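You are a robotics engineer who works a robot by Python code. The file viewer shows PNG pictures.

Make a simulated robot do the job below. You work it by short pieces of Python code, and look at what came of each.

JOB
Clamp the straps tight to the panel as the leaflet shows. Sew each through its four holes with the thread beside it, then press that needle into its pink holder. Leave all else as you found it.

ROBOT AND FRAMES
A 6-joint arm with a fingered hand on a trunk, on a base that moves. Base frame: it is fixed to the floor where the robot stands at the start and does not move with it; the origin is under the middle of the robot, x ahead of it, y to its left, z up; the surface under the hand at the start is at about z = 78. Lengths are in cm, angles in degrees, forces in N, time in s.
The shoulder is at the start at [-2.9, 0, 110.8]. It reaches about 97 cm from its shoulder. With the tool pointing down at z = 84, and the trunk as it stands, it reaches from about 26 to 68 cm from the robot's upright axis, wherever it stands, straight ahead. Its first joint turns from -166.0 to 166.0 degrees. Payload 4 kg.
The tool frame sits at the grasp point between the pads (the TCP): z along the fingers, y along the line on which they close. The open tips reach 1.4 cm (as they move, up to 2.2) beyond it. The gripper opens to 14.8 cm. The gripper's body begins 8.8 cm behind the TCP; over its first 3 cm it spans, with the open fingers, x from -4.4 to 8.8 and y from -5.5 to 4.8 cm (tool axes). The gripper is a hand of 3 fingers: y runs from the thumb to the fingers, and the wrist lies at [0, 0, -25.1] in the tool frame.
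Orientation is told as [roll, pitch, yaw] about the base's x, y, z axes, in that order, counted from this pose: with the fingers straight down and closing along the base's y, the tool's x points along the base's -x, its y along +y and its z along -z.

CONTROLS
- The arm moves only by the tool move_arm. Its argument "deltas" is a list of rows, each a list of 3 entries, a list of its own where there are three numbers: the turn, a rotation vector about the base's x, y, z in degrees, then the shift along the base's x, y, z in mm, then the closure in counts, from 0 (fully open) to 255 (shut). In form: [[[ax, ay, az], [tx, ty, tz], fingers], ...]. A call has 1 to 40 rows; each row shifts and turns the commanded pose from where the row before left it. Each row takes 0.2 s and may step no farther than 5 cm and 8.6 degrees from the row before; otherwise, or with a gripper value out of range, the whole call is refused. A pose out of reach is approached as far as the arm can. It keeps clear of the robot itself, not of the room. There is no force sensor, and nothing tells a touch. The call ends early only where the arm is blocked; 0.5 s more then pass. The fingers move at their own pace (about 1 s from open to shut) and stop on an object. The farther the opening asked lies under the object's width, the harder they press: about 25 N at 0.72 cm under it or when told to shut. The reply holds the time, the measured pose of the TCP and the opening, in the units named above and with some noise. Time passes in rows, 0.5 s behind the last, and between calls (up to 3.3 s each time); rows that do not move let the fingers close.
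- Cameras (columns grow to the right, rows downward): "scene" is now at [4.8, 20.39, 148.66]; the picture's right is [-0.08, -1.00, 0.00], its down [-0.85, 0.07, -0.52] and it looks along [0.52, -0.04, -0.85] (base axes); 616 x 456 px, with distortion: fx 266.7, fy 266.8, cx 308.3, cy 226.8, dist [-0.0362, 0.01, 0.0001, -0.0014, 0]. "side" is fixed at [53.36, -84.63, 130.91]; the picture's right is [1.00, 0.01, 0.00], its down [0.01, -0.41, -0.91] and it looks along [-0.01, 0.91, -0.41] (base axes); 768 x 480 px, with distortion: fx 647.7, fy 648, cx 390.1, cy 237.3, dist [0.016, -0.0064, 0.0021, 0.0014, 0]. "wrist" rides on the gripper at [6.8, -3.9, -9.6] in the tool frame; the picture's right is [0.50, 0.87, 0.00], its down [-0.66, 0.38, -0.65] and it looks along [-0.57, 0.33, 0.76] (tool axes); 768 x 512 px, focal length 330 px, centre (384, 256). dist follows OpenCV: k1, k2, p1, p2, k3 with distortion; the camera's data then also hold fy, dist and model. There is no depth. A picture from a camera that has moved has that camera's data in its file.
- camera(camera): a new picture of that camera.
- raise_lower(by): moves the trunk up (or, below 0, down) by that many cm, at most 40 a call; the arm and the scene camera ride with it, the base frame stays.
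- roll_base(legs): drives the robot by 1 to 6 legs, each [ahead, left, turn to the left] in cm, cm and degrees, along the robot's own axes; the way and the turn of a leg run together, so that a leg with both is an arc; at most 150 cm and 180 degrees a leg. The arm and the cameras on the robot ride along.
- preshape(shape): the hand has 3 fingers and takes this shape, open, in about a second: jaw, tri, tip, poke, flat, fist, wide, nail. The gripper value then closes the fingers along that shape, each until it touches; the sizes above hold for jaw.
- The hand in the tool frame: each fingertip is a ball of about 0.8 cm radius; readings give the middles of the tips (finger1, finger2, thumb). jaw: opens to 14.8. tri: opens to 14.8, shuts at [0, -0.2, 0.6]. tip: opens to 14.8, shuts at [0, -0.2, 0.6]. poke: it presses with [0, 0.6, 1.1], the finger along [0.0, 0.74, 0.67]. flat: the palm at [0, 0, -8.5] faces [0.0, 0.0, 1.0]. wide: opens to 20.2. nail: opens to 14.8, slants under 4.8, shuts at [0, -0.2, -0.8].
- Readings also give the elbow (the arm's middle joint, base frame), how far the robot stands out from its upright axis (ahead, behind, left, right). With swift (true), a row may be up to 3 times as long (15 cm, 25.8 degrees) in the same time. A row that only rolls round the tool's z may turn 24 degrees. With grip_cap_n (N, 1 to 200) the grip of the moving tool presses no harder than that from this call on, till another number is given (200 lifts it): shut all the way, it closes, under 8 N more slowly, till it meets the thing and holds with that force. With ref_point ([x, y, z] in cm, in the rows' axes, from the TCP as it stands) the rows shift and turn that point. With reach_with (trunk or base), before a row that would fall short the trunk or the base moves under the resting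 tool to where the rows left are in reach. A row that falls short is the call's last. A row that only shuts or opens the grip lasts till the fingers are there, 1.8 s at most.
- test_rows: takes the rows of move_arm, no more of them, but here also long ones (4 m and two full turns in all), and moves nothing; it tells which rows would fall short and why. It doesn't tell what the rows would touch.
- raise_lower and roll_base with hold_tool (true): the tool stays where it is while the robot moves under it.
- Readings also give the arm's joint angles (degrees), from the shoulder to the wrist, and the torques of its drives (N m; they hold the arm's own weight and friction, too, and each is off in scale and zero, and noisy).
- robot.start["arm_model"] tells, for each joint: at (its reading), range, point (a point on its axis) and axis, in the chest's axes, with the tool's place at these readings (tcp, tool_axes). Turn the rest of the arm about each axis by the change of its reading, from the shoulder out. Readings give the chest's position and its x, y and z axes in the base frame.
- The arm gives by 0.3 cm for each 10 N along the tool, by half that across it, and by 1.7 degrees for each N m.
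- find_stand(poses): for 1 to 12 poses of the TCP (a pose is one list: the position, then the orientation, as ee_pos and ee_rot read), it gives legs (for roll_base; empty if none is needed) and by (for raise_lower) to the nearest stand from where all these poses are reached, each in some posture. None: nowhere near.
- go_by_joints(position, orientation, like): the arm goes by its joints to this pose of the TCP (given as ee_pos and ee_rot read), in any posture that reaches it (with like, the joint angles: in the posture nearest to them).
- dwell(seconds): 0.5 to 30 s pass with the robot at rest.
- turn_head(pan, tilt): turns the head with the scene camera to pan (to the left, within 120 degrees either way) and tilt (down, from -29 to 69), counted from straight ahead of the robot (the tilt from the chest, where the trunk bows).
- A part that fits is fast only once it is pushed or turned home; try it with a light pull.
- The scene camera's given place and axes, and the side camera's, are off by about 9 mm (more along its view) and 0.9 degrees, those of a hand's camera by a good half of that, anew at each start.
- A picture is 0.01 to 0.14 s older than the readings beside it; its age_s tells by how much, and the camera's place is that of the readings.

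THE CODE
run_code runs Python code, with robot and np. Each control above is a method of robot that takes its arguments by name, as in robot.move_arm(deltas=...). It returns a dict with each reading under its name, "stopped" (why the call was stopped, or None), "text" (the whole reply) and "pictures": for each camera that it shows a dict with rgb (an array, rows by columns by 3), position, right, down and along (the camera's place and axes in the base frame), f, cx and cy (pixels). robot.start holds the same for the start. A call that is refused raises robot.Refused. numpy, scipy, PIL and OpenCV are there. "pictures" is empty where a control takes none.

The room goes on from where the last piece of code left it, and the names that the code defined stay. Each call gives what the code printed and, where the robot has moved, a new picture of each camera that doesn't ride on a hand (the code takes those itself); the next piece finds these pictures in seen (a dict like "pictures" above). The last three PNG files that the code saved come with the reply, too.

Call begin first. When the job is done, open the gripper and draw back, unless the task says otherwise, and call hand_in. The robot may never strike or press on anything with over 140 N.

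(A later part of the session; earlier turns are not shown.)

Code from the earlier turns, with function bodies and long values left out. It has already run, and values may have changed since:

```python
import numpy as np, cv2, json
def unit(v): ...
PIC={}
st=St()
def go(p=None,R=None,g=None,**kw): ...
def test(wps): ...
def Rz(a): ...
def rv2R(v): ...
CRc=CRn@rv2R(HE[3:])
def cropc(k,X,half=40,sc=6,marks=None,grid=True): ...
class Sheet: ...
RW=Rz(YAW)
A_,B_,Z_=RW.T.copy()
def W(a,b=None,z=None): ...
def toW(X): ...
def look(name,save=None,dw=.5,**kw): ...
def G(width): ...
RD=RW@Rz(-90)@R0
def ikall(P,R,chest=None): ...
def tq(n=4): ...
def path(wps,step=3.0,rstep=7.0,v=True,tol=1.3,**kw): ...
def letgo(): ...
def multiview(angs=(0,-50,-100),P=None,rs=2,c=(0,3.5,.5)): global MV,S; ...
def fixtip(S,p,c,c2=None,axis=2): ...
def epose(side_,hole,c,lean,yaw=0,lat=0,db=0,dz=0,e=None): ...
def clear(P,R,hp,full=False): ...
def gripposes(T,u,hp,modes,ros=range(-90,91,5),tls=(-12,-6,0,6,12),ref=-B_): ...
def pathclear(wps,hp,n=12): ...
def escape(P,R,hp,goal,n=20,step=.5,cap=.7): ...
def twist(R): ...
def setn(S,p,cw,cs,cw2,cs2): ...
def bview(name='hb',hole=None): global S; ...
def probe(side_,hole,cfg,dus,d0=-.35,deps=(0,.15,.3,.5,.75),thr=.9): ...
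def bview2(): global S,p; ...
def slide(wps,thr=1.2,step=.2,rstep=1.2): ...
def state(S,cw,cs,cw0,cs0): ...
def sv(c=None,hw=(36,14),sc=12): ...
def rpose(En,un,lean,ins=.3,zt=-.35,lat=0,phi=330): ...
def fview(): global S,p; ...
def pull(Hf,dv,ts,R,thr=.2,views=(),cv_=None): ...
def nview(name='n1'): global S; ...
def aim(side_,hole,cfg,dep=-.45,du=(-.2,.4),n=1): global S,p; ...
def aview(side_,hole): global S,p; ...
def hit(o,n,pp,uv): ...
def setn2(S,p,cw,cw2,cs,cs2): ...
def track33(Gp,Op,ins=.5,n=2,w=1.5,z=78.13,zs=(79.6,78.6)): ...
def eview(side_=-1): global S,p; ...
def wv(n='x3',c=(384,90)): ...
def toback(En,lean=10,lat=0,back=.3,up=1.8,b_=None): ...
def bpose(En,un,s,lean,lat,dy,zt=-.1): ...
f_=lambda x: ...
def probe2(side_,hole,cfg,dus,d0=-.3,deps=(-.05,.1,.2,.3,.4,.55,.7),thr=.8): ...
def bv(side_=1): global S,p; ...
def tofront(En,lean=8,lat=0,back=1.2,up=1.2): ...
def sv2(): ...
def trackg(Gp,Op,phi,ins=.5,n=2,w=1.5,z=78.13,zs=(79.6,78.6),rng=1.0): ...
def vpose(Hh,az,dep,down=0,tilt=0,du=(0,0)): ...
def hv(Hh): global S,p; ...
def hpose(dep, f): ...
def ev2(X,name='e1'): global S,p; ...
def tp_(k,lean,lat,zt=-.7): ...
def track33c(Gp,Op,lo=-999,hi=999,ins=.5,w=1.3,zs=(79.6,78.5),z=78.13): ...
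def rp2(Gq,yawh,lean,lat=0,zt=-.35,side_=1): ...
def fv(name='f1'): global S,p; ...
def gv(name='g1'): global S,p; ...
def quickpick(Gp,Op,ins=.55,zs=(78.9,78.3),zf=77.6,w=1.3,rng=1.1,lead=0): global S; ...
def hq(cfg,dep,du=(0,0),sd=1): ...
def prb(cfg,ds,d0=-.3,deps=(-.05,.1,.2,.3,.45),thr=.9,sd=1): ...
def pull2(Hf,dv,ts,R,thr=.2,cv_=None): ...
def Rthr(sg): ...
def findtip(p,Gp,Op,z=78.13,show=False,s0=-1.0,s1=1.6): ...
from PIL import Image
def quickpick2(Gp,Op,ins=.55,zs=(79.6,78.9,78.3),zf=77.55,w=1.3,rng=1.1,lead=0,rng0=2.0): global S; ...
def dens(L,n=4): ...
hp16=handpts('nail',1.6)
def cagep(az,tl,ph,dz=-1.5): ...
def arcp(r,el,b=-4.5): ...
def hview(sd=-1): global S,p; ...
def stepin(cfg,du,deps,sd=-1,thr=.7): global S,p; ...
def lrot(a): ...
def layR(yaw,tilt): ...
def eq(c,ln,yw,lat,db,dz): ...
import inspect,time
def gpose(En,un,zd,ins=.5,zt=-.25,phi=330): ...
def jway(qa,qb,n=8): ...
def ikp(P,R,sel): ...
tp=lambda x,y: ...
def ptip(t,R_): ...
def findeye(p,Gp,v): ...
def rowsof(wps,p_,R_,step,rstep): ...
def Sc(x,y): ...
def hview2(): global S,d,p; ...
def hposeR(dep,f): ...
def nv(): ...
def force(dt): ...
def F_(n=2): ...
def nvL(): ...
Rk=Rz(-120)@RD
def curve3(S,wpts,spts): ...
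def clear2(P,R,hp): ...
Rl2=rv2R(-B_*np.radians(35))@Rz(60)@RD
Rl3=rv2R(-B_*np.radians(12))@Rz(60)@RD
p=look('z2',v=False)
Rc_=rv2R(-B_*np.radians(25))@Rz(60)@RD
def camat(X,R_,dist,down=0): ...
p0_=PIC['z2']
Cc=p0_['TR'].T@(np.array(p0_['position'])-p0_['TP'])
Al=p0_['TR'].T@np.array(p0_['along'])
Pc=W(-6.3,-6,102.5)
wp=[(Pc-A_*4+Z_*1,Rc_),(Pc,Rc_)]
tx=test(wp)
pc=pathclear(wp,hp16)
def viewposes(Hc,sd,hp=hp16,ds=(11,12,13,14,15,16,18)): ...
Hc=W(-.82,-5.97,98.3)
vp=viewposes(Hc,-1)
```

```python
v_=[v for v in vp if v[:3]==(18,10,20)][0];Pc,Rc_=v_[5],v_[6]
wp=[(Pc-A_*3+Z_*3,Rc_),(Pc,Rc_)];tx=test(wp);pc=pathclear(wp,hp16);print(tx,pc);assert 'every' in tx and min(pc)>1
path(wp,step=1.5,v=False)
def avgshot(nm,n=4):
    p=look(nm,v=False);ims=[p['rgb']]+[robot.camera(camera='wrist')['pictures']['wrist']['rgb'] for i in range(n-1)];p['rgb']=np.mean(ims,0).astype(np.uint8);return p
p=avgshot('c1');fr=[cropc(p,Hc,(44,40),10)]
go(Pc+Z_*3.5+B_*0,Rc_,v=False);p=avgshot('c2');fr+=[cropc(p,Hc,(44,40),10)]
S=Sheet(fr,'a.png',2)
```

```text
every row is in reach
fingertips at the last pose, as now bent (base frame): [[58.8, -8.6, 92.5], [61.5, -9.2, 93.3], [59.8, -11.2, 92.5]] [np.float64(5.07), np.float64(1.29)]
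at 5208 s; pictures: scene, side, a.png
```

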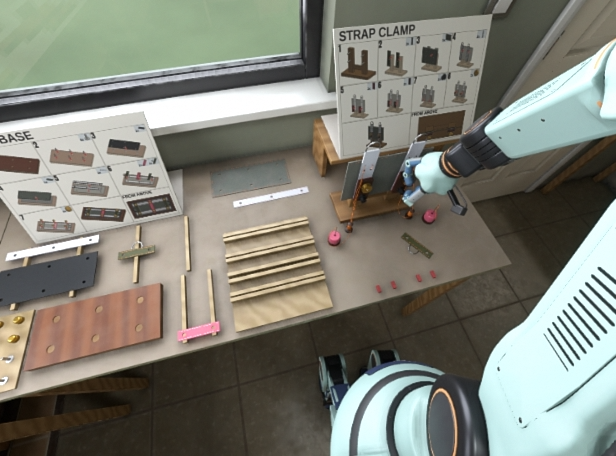

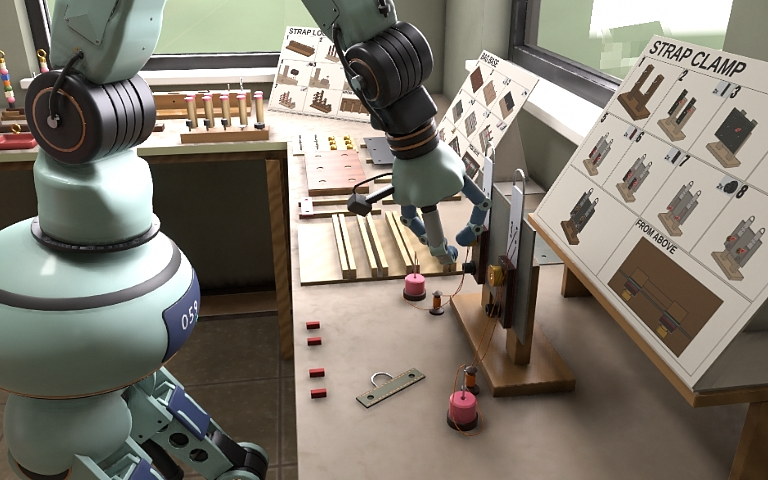

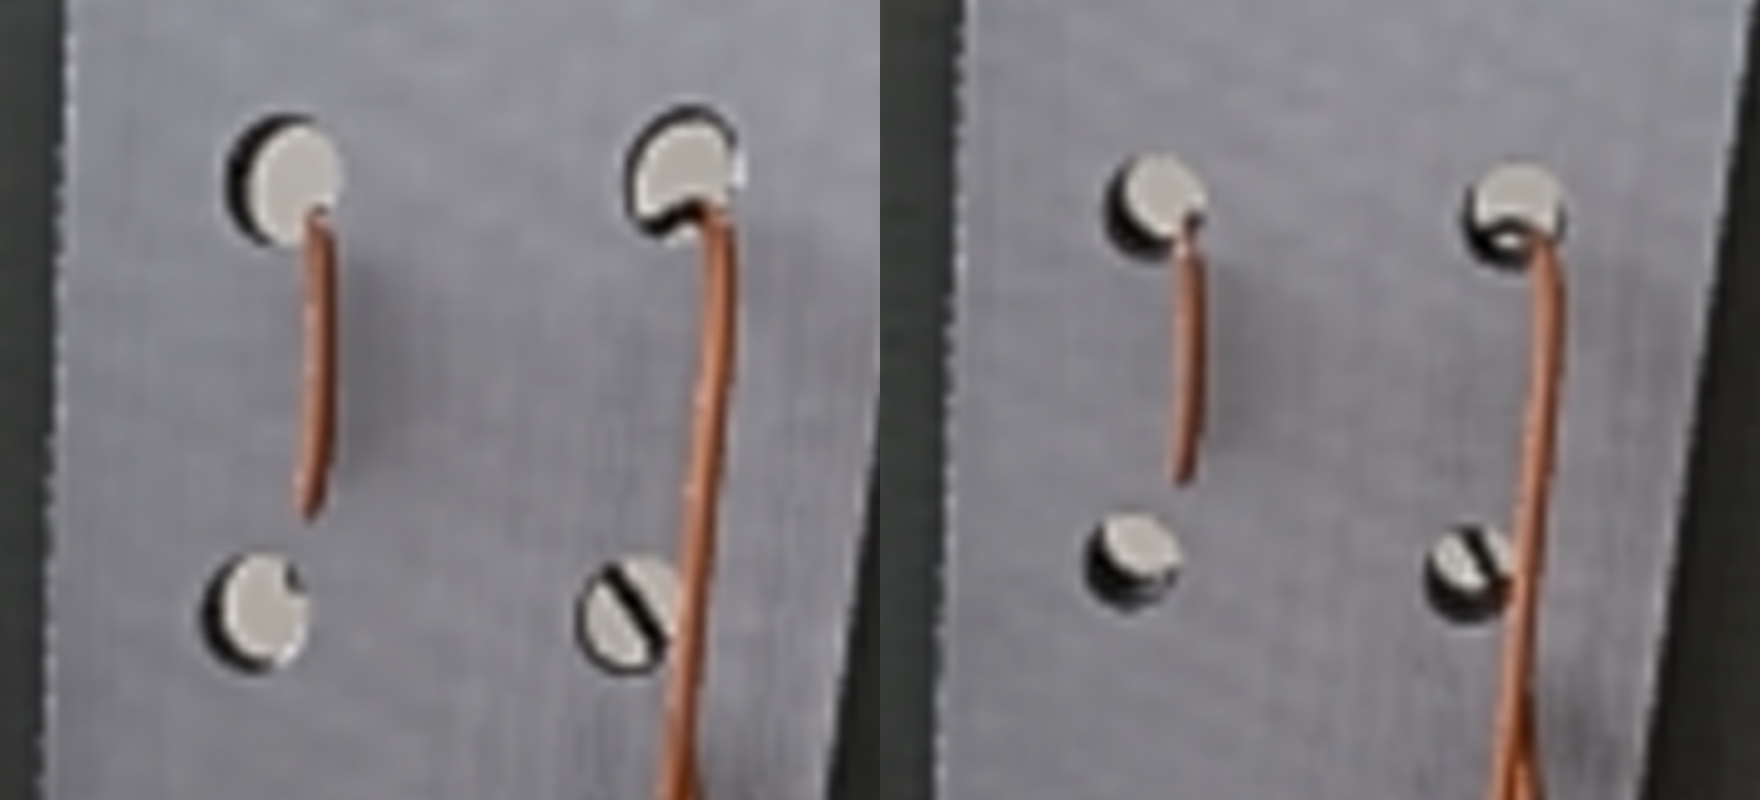

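```python
wp=[(st.p-A_*5+Z_*4,Rc_),(W(-20,-8,112),Rz(30)@RD),(W(-22,-14,120),Rz(0)@RD)];tx=test(wp);pc=pathclear(wp,hp16);print(tx,pc);assert 'every' in tx and min(pc)>1
path(wp,step=2.5,v=False);go(g=0,v=False);robot.dwell(seconds=10)
a0=robot.start['pictures']['side']['rgb'];a1=robot.camera(camera='side')['pictures']['side']['rgb']
Image.fromarray(np.vstack([a0[:,250:768],a1[:,250:768]])).resize((1036,1920),Image.BICUBIC).save('a.png')
b0=robot.start['pictures']['scene']['rgb'];b1=robot.camera(camera='scene')['pictures']['scene']['rgb']
Image.fromarray(np.hstack([b0,b1])).resize((1848,684),Image.BICUBIC).save('b.png');print(st.last['grip_width'],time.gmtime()[3:5])
```

```text
every row is in reach
fingertips at the last pose, as now bent (base frame): [[48.7, -20.3, 121.0], [49.2, -23.1, 121.0], [46.6, -22.1, 121.0]] [np.float64(2.47), np.float64(7.4), np.float64(16.53)]
14.74 (9, 12)
at 5223 s; pictures: scene, side, a.png, b.png
```

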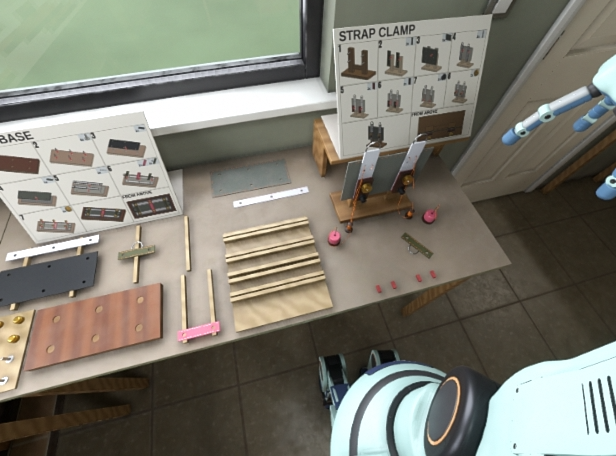

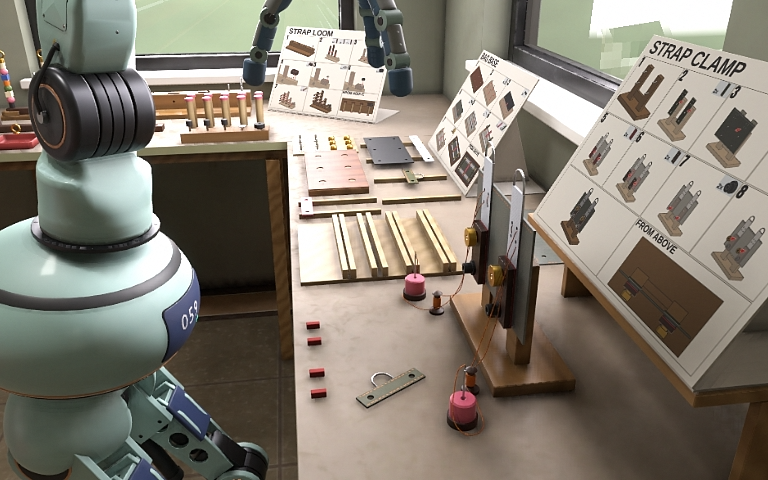

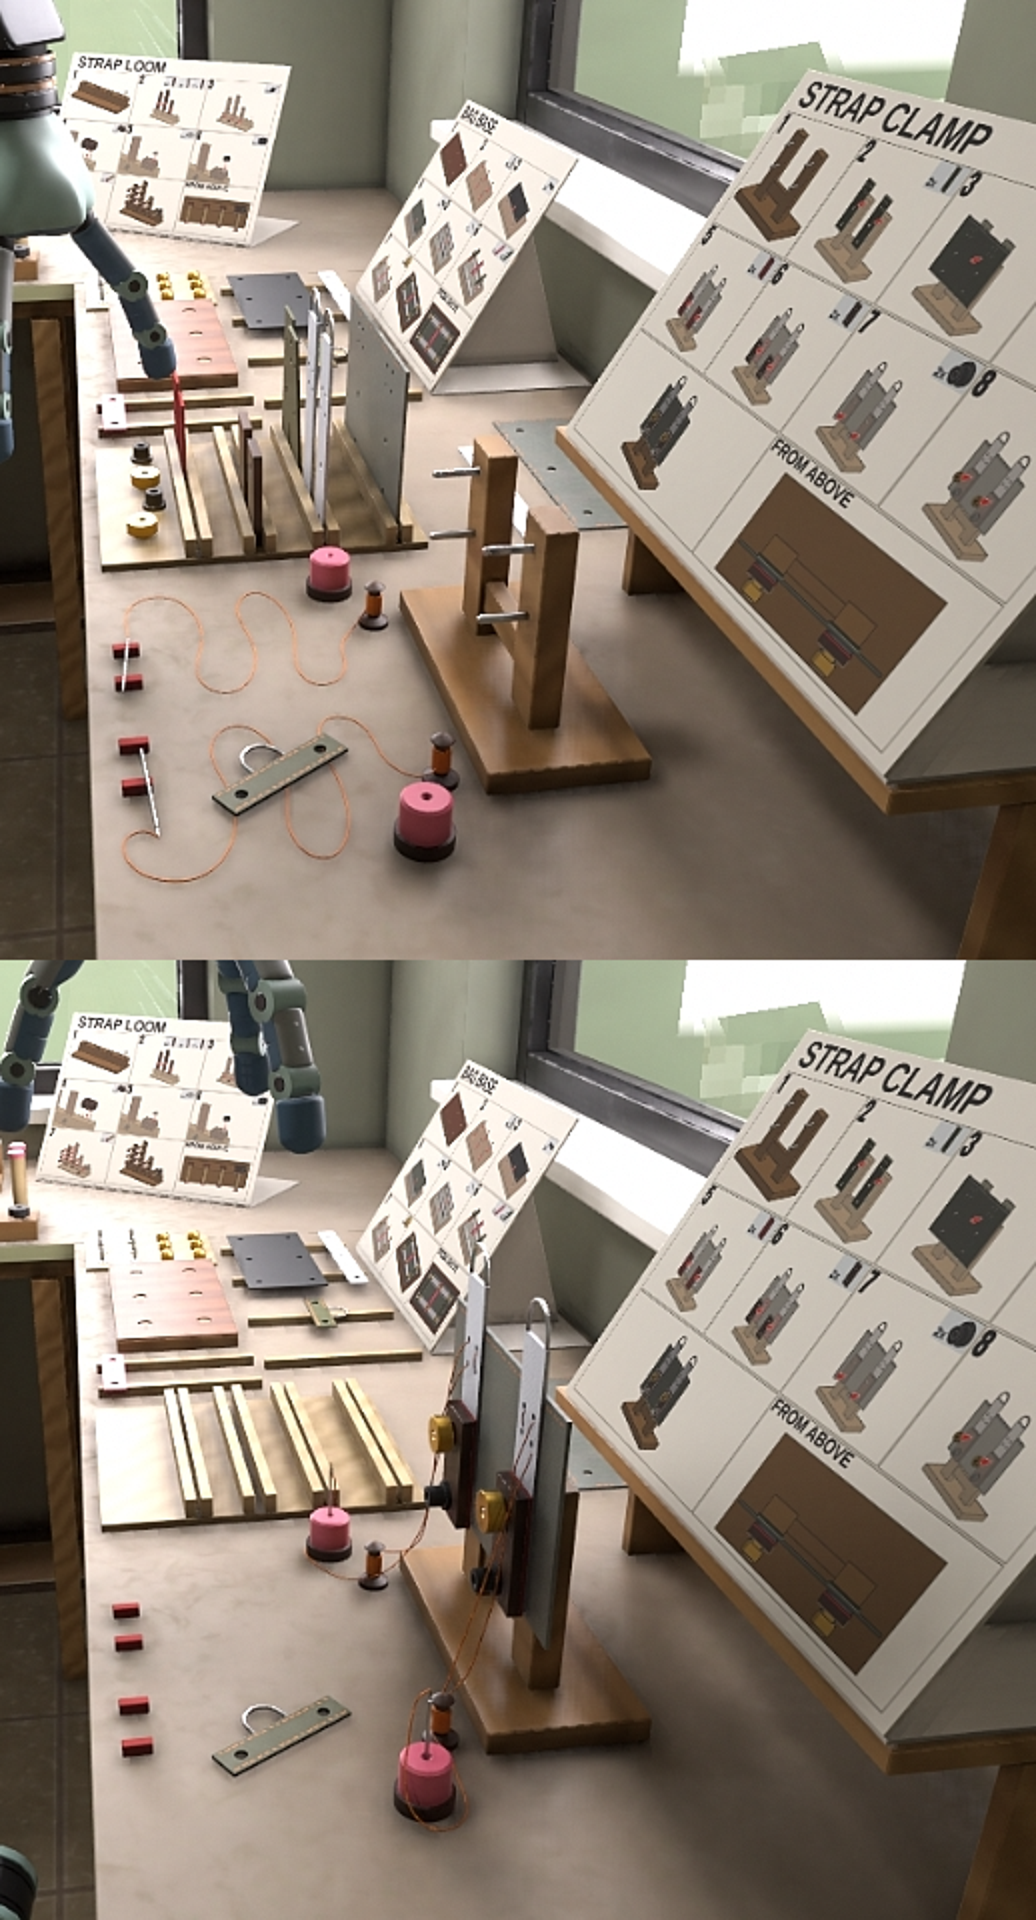

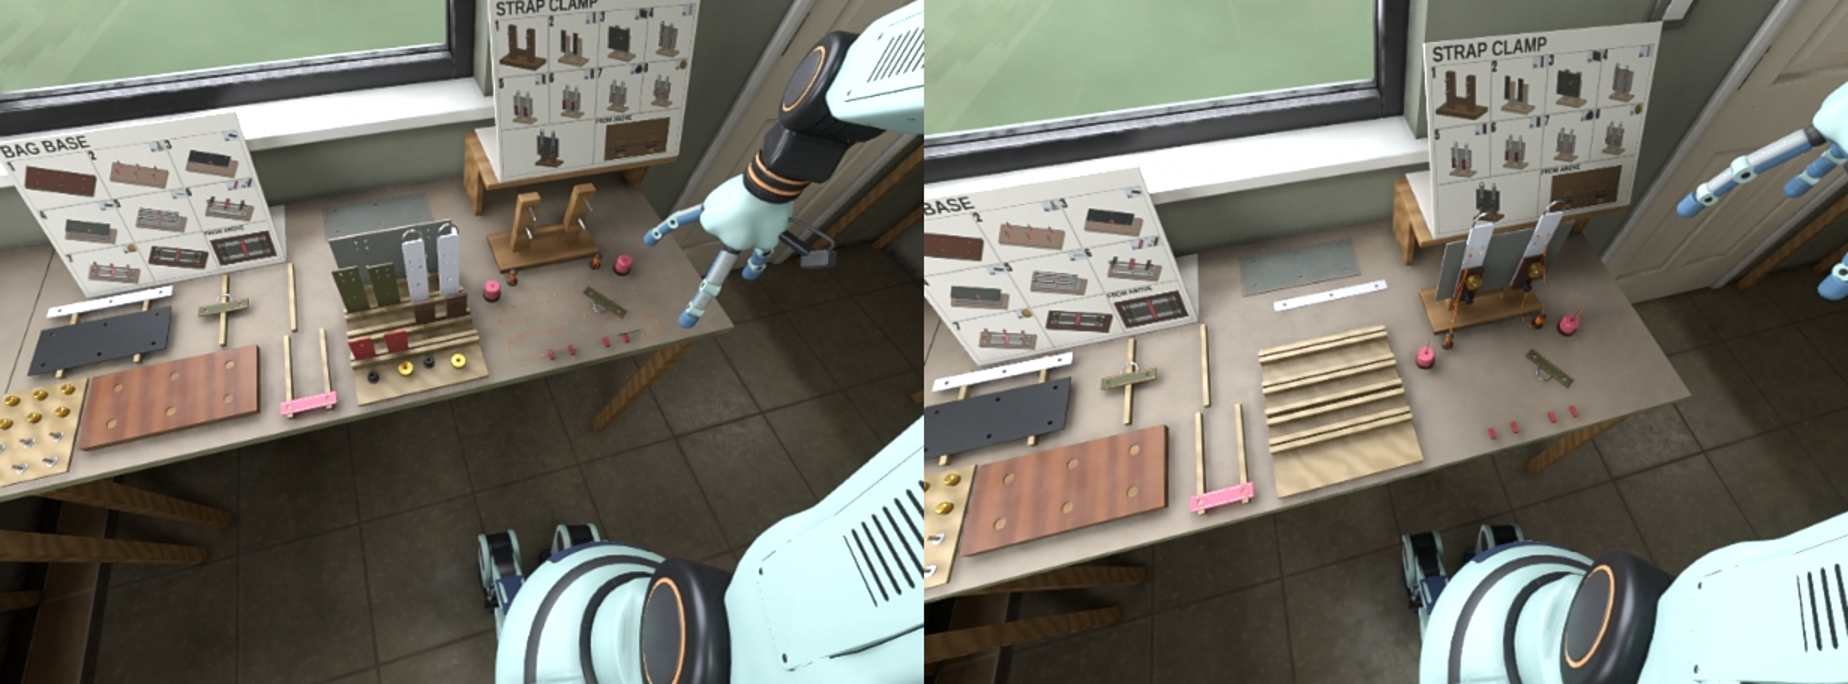

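Request:
hand_in()

```text
Handed in.
```

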